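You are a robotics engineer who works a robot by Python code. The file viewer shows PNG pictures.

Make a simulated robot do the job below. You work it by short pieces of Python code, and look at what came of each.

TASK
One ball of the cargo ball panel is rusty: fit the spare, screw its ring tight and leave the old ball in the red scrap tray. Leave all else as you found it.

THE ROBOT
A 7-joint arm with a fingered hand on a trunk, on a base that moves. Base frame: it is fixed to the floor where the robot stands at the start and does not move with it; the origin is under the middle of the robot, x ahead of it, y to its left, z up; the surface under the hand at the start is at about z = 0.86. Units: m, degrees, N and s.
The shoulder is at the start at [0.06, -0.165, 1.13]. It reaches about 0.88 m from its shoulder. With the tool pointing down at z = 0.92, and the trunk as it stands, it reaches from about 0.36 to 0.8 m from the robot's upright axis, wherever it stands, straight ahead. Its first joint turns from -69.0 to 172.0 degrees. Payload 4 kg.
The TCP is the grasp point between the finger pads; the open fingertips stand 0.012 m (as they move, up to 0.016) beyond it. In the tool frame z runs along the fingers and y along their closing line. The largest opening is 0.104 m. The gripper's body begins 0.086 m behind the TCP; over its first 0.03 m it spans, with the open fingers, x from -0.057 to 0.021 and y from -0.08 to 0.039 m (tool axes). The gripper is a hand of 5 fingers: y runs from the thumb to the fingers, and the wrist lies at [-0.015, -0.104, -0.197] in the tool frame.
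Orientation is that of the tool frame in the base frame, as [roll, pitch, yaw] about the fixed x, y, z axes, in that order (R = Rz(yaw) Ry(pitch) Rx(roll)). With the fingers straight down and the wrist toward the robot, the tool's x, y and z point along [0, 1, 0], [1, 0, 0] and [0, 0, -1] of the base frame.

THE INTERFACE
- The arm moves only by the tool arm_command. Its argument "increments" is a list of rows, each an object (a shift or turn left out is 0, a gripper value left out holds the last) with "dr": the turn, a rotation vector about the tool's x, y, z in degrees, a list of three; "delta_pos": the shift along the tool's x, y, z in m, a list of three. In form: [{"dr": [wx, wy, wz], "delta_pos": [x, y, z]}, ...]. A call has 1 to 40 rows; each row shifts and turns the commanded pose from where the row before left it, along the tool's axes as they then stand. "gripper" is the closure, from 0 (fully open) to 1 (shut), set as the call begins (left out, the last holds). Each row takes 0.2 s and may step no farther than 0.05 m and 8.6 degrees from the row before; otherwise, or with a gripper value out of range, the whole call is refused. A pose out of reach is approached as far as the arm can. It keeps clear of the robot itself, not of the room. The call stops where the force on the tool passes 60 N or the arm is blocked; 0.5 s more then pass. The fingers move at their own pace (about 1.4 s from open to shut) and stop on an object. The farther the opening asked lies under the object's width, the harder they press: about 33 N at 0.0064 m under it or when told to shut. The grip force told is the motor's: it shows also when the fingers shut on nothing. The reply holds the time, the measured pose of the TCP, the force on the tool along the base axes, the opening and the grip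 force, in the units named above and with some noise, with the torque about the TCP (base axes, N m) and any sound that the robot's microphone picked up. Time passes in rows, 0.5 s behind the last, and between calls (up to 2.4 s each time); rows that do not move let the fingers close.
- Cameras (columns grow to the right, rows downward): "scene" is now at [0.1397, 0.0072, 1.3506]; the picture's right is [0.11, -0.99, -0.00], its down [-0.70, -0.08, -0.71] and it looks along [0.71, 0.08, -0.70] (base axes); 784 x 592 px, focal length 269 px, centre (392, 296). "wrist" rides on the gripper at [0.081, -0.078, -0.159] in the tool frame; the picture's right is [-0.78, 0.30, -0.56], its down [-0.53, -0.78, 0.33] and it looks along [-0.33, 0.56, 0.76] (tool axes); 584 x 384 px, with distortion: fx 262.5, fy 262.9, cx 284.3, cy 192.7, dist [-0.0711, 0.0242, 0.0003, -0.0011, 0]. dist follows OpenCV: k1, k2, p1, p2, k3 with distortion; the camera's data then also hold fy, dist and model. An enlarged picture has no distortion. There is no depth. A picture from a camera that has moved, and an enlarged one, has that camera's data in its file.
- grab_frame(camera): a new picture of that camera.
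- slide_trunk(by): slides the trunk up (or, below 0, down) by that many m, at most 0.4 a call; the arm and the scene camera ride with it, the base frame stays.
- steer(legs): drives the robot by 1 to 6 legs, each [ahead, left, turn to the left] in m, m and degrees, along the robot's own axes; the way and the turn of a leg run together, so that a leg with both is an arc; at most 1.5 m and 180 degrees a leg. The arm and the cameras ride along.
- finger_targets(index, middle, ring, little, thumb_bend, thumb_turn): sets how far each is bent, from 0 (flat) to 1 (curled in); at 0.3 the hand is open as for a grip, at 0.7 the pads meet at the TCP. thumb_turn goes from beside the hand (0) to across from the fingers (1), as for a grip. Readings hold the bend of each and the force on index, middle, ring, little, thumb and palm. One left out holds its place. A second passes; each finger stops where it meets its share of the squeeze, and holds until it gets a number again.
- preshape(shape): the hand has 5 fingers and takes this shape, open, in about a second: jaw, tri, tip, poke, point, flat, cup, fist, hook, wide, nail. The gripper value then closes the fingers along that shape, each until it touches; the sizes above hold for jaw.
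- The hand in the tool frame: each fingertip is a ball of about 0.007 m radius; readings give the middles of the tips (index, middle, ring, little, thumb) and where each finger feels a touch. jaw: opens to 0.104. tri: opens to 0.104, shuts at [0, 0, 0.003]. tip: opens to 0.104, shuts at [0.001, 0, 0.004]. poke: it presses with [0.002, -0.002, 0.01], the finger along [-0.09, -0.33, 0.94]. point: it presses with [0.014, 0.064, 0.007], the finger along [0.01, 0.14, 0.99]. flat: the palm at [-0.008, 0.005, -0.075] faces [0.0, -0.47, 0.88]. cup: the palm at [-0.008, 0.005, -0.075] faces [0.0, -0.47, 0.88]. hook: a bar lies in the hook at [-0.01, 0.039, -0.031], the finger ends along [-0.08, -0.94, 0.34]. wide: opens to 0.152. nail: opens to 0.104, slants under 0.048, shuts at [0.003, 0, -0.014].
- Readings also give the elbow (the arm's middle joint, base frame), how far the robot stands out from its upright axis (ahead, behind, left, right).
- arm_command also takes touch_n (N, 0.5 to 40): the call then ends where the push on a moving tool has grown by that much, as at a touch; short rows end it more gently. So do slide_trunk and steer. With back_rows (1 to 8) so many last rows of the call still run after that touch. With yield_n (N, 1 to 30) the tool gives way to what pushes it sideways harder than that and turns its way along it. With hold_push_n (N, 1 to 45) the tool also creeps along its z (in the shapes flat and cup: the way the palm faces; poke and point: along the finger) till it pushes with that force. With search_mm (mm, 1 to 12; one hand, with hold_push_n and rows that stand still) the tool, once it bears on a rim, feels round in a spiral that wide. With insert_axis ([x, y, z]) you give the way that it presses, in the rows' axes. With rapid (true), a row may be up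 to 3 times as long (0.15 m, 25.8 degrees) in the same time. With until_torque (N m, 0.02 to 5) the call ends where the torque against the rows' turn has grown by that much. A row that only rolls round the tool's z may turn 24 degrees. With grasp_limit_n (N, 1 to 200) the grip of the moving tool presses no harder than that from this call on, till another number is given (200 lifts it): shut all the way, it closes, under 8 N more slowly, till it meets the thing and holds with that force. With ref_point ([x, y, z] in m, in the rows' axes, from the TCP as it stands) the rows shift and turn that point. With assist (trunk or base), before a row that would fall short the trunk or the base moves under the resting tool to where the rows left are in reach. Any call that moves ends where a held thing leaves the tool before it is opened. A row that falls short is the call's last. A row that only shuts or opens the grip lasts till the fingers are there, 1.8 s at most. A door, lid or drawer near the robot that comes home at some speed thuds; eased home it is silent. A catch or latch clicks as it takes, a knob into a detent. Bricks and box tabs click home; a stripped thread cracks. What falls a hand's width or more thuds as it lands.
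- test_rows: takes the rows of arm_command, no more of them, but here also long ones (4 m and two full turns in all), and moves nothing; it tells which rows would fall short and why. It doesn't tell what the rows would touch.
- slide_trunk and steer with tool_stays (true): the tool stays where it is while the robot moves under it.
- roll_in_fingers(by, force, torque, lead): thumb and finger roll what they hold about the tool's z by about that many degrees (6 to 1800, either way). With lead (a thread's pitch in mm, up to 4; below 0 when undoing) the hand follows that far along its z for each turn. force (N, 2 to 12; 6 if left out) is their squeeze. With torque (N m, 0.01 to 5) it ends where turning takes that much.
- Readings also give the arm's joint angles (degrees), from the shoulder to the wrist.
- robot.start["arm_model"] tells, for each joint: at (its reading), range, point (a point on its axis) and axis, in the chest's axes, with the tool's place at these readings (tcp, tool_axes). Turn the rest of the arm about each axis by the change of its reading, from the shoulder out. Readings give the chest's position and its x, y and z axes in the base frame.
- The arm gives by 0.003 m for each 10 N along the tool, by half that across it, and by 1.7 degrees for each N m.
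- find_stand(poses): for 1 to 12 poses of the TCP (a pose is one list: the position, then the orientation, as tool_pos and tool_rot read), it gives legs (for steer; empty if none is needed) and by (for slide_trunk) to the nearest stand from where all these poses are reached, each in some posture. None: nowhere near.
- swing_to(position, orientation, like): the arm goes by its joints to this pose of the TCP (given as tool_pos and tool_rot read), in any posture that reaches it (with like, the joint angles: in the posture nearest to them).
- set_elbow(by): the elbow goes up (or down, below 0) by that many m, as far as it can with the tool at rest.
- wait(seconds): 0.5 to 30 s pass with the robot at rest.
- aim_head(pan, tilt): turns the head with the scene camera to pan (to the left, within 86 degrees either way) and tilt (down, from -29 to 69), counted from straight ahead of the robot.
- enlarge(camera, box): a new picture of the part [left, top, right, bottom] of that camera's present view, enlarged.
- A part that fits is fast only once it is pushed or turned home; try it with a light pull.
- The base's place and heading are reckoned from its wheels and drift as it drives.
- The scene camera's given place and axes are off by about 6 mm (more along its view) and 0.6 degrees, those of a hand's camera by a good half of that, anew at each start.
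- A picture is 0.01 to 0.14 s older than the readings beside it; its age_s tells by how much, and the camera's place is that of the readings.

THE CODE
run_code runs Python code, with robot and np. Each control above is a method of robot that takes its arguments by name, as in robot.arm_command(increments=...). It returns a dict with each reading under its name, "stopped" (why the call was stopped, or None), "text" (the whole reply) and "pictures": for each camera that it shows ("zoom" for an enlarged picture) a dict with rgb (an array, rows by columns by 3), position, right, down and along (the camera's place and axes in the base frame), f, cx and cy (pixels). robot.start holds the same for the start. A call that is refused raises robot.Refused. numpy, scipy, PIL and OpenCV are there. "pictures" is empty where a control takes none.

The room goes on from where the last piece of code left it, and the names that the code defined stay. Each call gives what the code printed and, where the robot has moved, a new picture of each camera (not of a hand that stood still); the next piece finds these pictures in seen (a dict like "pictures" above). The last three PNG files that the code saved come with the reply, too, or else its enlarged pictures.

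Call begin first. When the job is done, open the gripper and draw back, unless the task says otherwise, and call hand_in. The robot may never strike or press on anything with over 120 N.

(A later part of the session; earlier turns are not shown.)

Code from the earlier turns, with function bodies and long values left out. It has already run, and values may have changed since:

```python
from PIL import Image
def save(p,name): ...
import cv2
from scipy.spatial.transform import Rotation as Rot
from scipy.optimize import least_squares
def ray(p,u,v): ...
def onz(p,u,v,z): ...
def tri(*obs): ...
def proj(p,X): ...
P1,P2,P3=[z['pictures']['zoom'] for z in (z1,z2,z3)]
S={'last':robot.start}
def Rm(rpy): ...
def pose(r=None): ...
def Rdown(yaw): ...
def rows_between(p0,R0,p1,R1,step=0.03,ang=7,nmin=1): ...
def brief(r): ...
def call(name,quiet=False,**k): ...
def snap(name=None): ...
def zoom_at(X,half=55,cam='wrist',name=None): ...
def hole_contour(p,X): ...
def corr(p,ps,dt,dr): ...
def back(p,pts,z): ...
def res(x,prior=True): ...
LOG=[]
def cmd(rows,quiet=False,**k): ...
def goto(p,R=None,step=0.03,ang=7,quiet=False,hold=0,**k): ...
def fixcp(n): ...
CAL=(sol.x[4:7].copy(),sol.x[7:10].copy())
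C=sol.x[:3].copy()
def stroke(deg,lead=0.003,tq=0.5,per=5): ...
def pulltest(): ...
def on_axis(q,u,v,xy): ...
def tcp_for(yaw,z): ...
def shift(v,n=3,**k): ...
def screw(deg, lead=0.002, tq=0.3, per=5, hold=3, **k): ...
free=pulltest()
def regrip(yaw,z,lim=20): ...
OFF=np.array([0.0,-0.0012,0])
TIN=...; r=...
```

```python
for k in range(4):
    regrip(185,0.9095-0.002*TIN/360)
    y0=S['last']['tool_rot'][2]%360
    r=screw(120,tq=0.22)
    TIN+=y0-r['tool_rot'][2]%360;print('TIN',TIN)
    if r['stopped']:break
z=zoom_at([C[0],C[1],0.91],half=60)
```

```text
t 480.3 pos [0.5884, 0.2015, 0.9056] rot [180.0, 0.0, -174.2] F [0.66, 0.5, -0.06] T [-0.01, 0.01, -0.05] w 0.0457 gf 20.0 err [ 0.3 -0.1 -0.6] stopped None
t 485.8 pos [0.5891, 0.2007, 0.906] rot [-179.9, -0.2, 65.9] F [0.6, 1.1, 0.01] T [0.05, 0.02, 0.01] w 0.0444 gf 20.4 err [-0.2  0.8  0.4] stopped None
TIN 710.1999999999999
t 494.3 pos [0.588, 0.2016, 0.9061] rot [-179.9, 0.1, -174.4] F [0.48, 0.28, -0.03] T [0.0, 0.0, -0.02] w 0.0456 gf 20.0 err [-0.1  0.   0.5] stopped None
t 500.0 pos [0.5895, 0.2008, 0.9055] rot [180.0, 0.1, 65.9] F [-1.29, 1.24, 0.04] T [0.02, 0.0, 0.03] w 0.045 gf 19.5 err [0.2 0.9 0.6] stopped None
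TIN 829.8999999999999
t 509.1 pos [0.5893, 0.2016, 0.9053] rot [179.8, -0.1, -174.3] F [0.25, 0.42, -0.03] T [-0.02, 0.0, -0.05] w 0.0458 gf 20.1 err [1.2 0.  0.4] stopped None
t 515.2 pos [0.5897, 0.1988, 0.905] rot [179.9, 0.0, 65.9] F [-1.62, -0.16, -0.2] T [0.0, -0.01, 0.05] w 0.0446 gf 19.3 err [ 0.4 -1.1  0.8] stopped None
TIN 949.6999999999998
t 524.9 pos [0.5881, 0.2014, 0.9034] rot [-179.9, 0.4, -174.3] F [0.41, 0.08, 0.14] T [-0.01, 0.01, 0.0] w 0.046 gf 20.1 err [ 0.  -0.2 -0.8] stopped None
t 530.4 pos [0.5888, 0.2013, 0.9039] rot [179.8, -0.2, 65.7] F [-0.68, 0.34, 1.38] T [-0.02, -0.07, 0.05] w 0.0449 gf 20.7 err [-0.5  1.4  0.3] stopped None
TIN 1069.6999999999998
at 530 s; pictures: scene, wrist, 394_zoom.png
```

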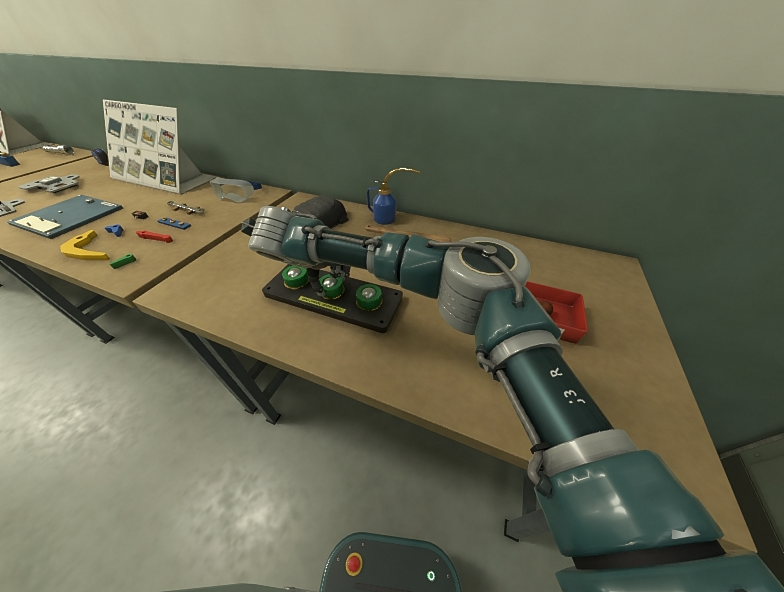

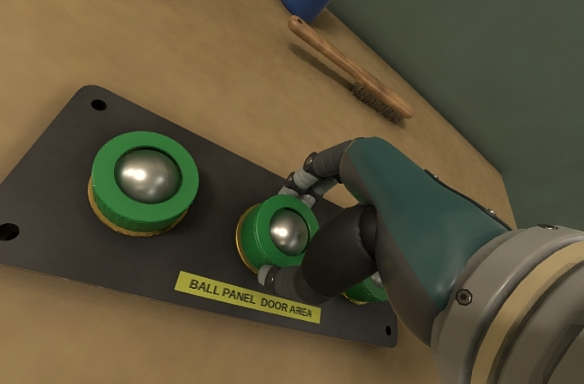

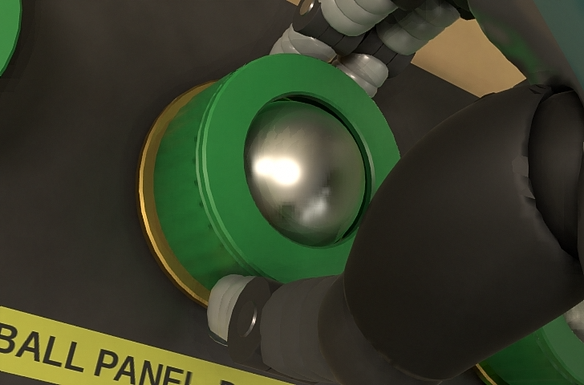

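```python
for k in range(3):
    regrip(185,0.903,lim=25)
    y0=S['last']['tool_rot'][2]%360
    for j in range(2):
        r=screw(60,tq=0.2,per=2.5)
        if r['stopped']:break
    TIN+=y0-r['tool_rot'][2]%360;print('TIN',TIN)
    if r['stopped']:break
print(r['text'])
z=zoom_at([C[0],C[1],0.91],half=60)
```

```text
t 539.3 pos [0.5882, 0.2024, 0.9027] rot [-179.9, 0.1, -174.2] F [-0.11, 0.28, 0.04] T [-0.01, -0.02, 0.05] w 0.0438 gf 24.8 err [ 0.1  0.8 -0.3] stopped None
t 544.8 pos [0.5893, 0.2017, 0.9034] rot [179.9, -0.2, 125.9] F [-2.84, 1.28, -0.12] T [-0.02, 0.0, 0.06] w 0.0423 gf 24.8 err [0.1 0.6 0.7] stopped None
t 550.3 pos [0.5908, 0.1997, 0.9039] rot [180.0, -0.3, 66.1] F [-2.64, 3.1, 0.02] T [-0.02, -0.02, 0.02] w 0.041 gf 25.0 err [ 1.5 -0.2  1.6] stopped None
TIN 1189.3999999999999
t 559.5 pos [0.5882, 0.2014, 0.902] rot [180.0, 0.3, -174.2] F [0.2, 1.0, -0.08] T [0.06, -0.02, -0.03] w 0.0434 gf 24.8 err [ 0.1 -0.2 -1. ] stopped None
t 566.7 pos [0.5891, 0.2023, 0.9029] rot [179.7, -0.1, 126.0] F [-1.49, 2.49, 0.02] T [-0.02, -0.01, 0.19] w 0.0423 gf 24.8 err [-0.1  1.2  0.2] stopped None
t 569.8 pos [0.5893, 0.2025, 0.9029] rot [179.8, -0.1, 107.1] F [-0.7, 2.8, 0.7] T [-0.03, 0.0, 0.4] w 0.0417 gf 24.7 err [0. 0. 0.] stopped stopped in row 10: the torque grew by the amount asked; the commanded pose is now the measured one
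TIN 1268.1
clock: 569.8
tool_pos: [0.5893, 0.2025, 0.9029]
tool_rot: [179.8, -0.1, 107.1]
force: [-0.7, 2.8, 0.7]
ft_torque: [-0.03, 0.0, 0.4]
width: 0.0417
grip_force: 24.7
shape: tri
bend: [0.53, 0.53, 1.0, 1.0, 0.58, 1.0]
finger forces: [14.2, 11.9, 0.0, 0.0, 25.5, 0.1]
fingertips: [[0.009, 0.0292, 0.0049], [-0.0084, 0.0307, 0.0044], [-0.0244, -0.0039, -0.0664], [-0.0376, -0.005, -0.0714], [-0.0014, -0.0327, 0.0036]]
touch: [[0.0075, 0.0249, 0.0045], [-0.0065, 0.0255, 0.004], -, -, [0.0001, -0.029, 0.003]]
joint angles: [89.3, 1.1, -90.2, 78.6, 55.6, -72.1, 65.9]
elbow: [0.3984, -0.1512, 1.1035]
joints allow a turn about the tool's z of: [60.0, -100.0]
trunk travel left (down, up): [-0.603, 0.307]
robot x, y, heading: [-0.0006, 0.0005, -0.2]
stands out: [0.656, 0.24, 0.24, 0.24]
chest position: [0.0031, -0.0005, 1.1085]
chest axes: [[1.0, -0.0001, -0.0035], [0.0001, 1.0, 0.0], [0.0035, 0.0, 1.0]]
head pan, tilt: [6.4, 44.3]
stopped in row 10: the torque grew by the amount asked; the commanded pose is now the measured one
at 570 s; pictures: scene, wrist, 408_zoom.png
```

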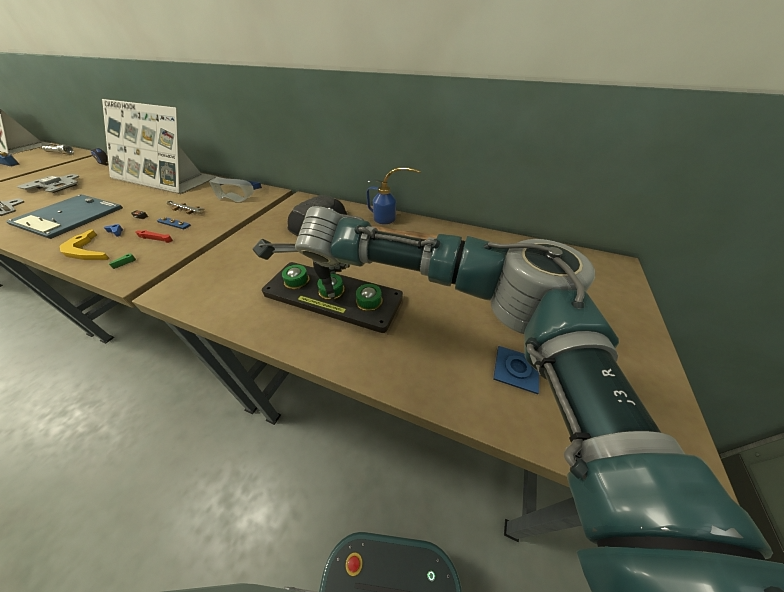

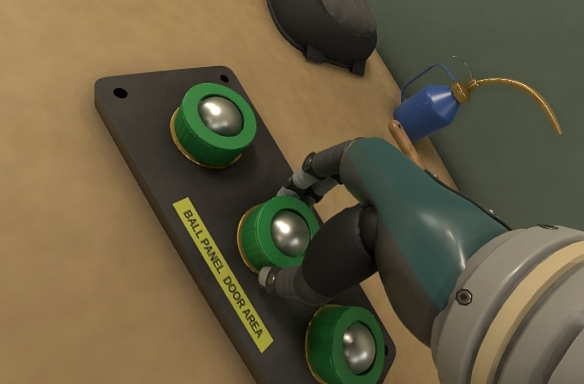

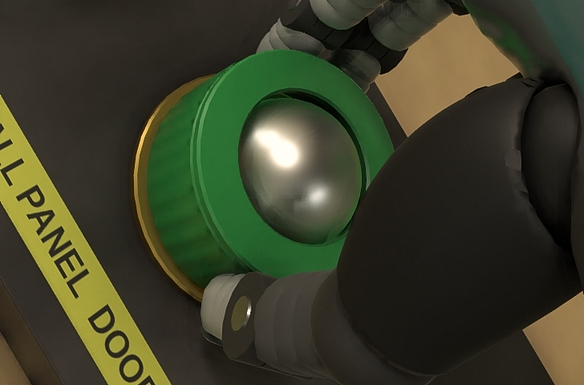

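```python
for i in range(10):
    r=cmd([{'dr':[0,0,0.75]}]*2+[{}]*3)
    print('   ',r['fingertips'][0],r['fingertips'][4],[l for l in r['text'].split('\n') if 'sound' in l or 'hear' in l])
    if r['ft_torque'][2]>0.62 or r['stopped']:break
z=zoom_at([C[0],C[1],0.91],half=60)
```

```text
t 570.8 pos [0.5893, 0.2025, 0.9029] rot [179.7, -0.2, 106.2] F [0.61, 2.94, 0.05] T [0.05, -0.02, 0.63] w 0.0417 gf 25.2 err [0. 0. 0.] stopped None
    [0.009, 0.0292, 0.0049] [-0.0026, -0.033, 0.0038] []
at 571 s; pictures: scene, wrist, 412_zoom.png
```

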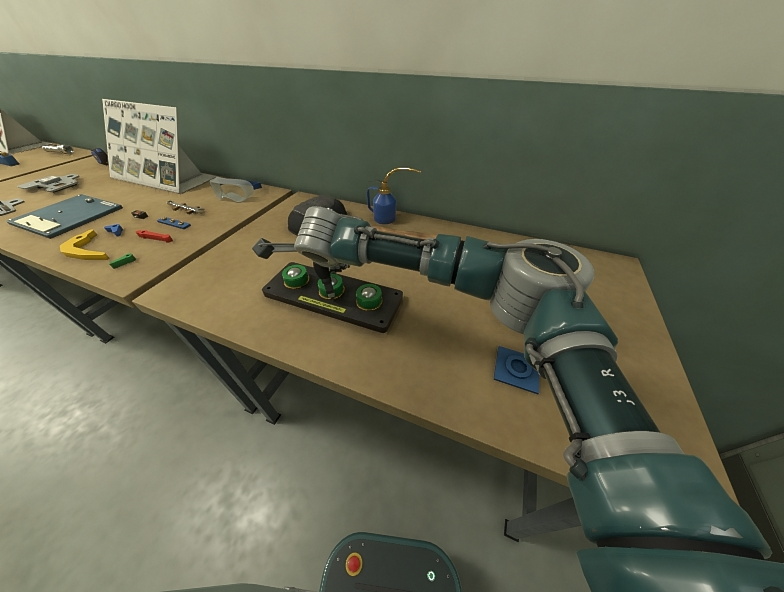

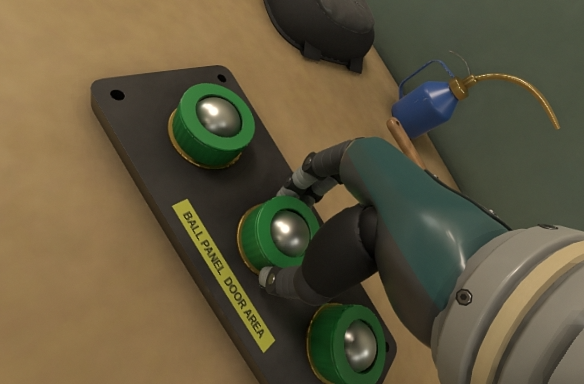

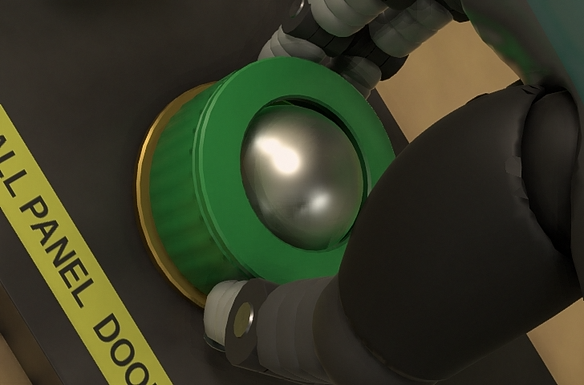

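```python
r=cmd([{'dr':[0,0,0.5]}]+[{}]*5)
r=cmd([{}]*5)
r=cmd([{}]*5,gripper=0.25)
goto([C[0],C[1],0.96],Rdown(106),step=0.008,hold=3)
pw=robot.grab_frame(camera='wrist')['pictures']['wrist'];psw=pose()
zf=zoom_at(C,half=50,name='a.png');psf=pose()
c=hole_contour(zf,C);q=corr(zf,psf,*CAL)
for zz in (0.9128,):
    W=back(q,c,zz);print(least_squares(lambda x:np.linalg.norm(W[:,:2]-x[:2],axis=1)-x[2],[.59,.2,.017]).x, 'before',C)
```

```text
t 572.1 pos [0.5893, 0.2025, 0.9028] rot [179.8, -0.2, 105.9] F [0.94, 2.85, 0.11] T [0.0, 0.01, 0.68] w 0.042 gf 24.8 err [ 0.   0.  -0.1] stopped None
t 573.3 pos [0.5894, 0.2023, 0.9028] rot [179.8, -0.2, 105.9] F [0.65, 2.95, -0.1] T [0.01, -0.04, 0.74] w 0.042 gf 24.5 err [ 0.1 -0.2 -0.1] stopped None
t 575.5 pos [0.5891, 0.2006, 0.9032] rot [179.8, -0.4, 104.6] F [0.23, 0.58, -0.43] T [0.0, 0.01, -0.01] w 0.0797 gf 0.0 err [-0.2 -1.9  0.3] stopped None
t 578.1 pos [0.5882, 0.1981, 0.9593] rot [179.8, -0.3, 105.1] F [-0.21, 0.15, 0.24] T [0.0, 0.04, 0.02] w 0.0797 gf 0.1 err [ 0.  -2.3 -0.7] stopped None
[0.5872 0.2006 0.0179] before [0.5882 0.2004 0.9128]
at 578 s; pictures: scene, wrist, a.png
```

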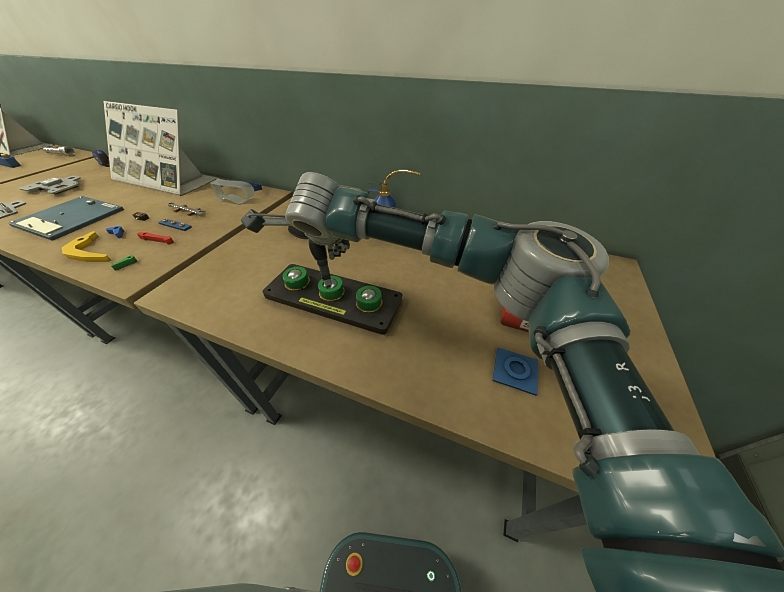

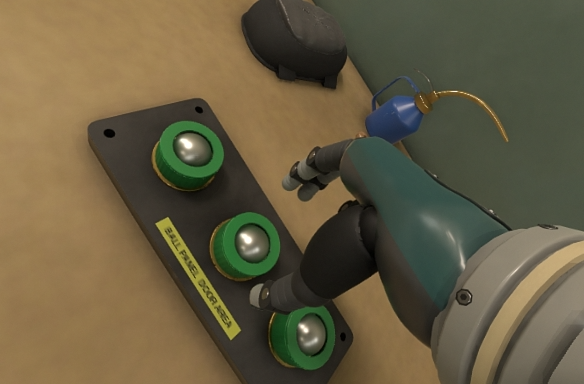

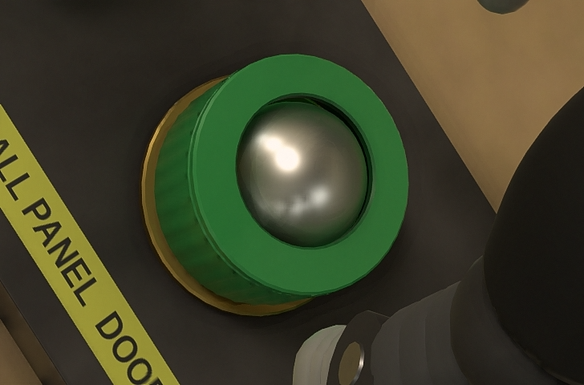

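```python
goto([C[0],C[1],1.02],step=0.015,gripper=0.0)
goto([0.56,-0.08,1.06],Rdown(100),step=0.025,hold=3)
call('preshape',shape='jaw')
r=call('wait',seconds=2)
a=robot.enlarge(camera='scene',box=[255,235,415,355])['pictures']['zoom'];save(a,'a.png')
b=robot.enlarge(camera='scene',box=[450,270,610,405])['pictures']['zoom'];save(b,'b.png')
# where the panel's first-seen holes and ring tops would appear now
im=np.ascontiguousarray(np.asarray(a['rgb']).astype(np.uint8))
for (u,v),zz in [((688,296),0.882),((617,433),0.882),((78,269),0.882),((201,192),0.9128),((372,241),0.9128),((556,292),0.9128)]:
    uu=proj(a,onz(P1,u,v,zz))[0];cv2.drawMarker(im,(int(uu[0]),int(uu[1])),(255,0,255),cv2.MARKER_CROSS,10,1)
Image.fromarray(im).save('c.png')
print(r['width'],r['chest position'])
```

```text
t 579.2 pos [0.5875, 0.1983, 1.0191] rot [179.8, -0.3, 105.1] F [-0.2, 0.2, -1.4] T [0.0, 0.0, 0.01] w 0.0978 gf 0.0 err [-0.7 -2.1 -0.9] stopped None
t 583.2 pos [0.5565, -0.0818, 1.0592] rot [179.7, 0.1, 99.2] F [0.05, -0.16, -0.14] T [0.0, -0.01, 0.0] w 0.0978 gf 0.0 err [-3.5 -1.8 -0.8] stopped None
t 584.5 pos [0.5567, -0.082, 1.0596] rot [179.7, 0.1, 99.2] F [0.7, -0.2, -0.1] T [0.02, 0.03, -0.02] w 0.0978 gf 0.1 stopped None
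t 586.9 pos [0.5566, -0.082, 1.0597] rot [179.7, 0.1, 99.2] F [0.0, 0.5, 0.0] T [0.0, -0.01, 0.01] w 0.0978 gf 0.0 stopped None
0.0978 [0.0025, -0.0035, 1.1344]
at 588 s; pictures: scene, wrist, a.png, b.png, c.png
```

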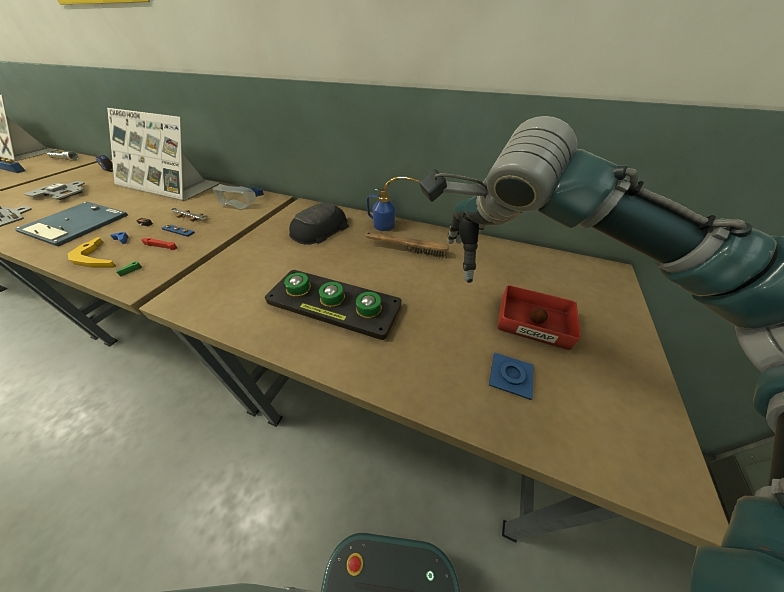

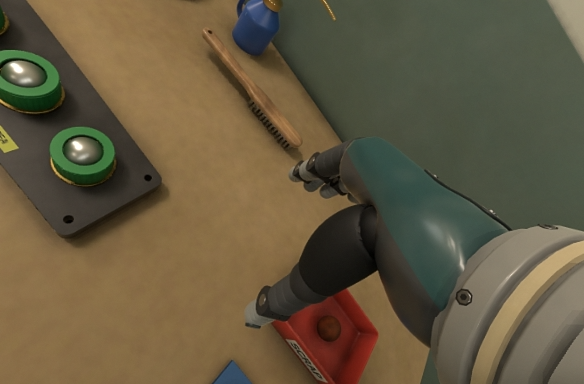

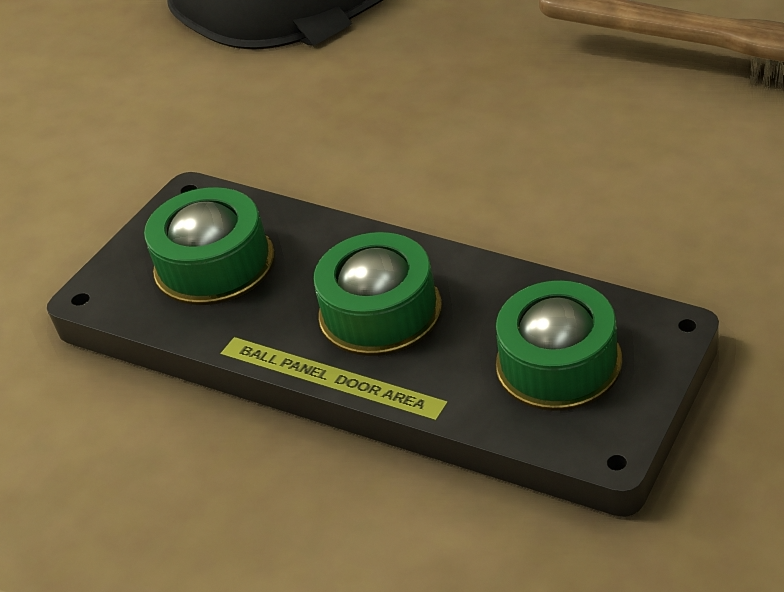

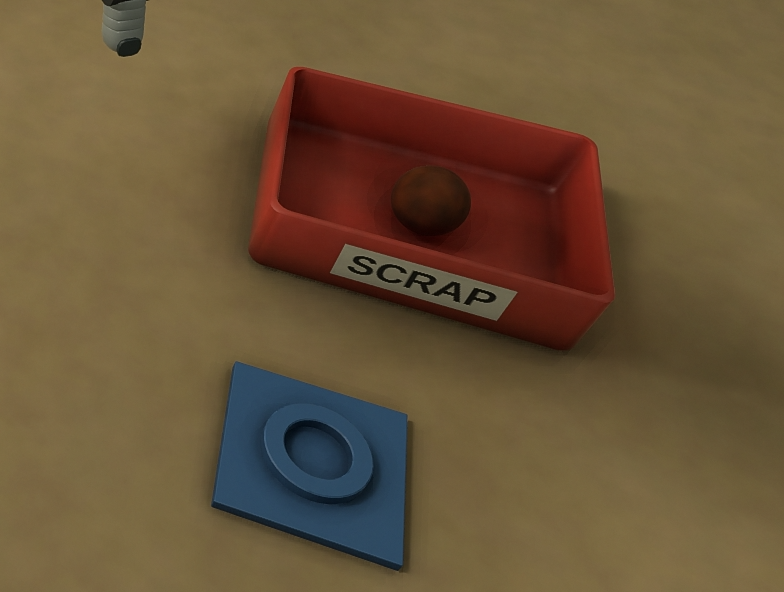

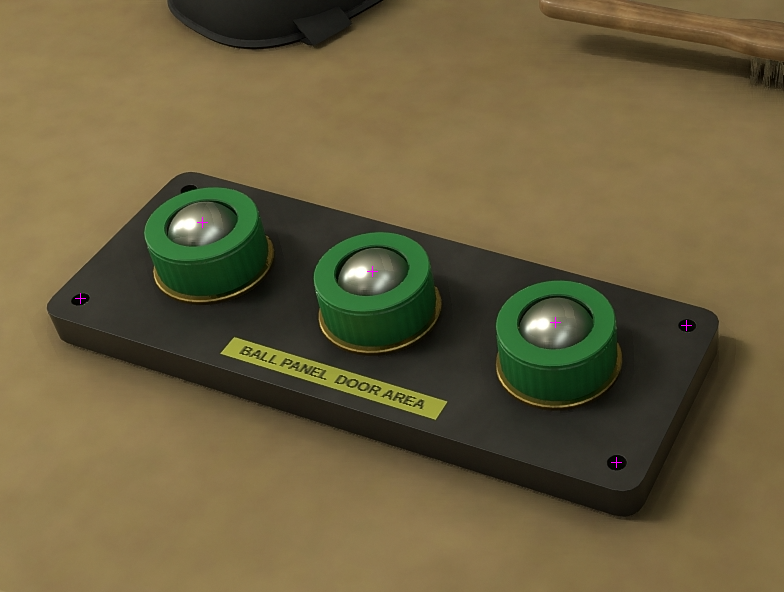

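Request:
hand_in()

```text
Handed in.
```

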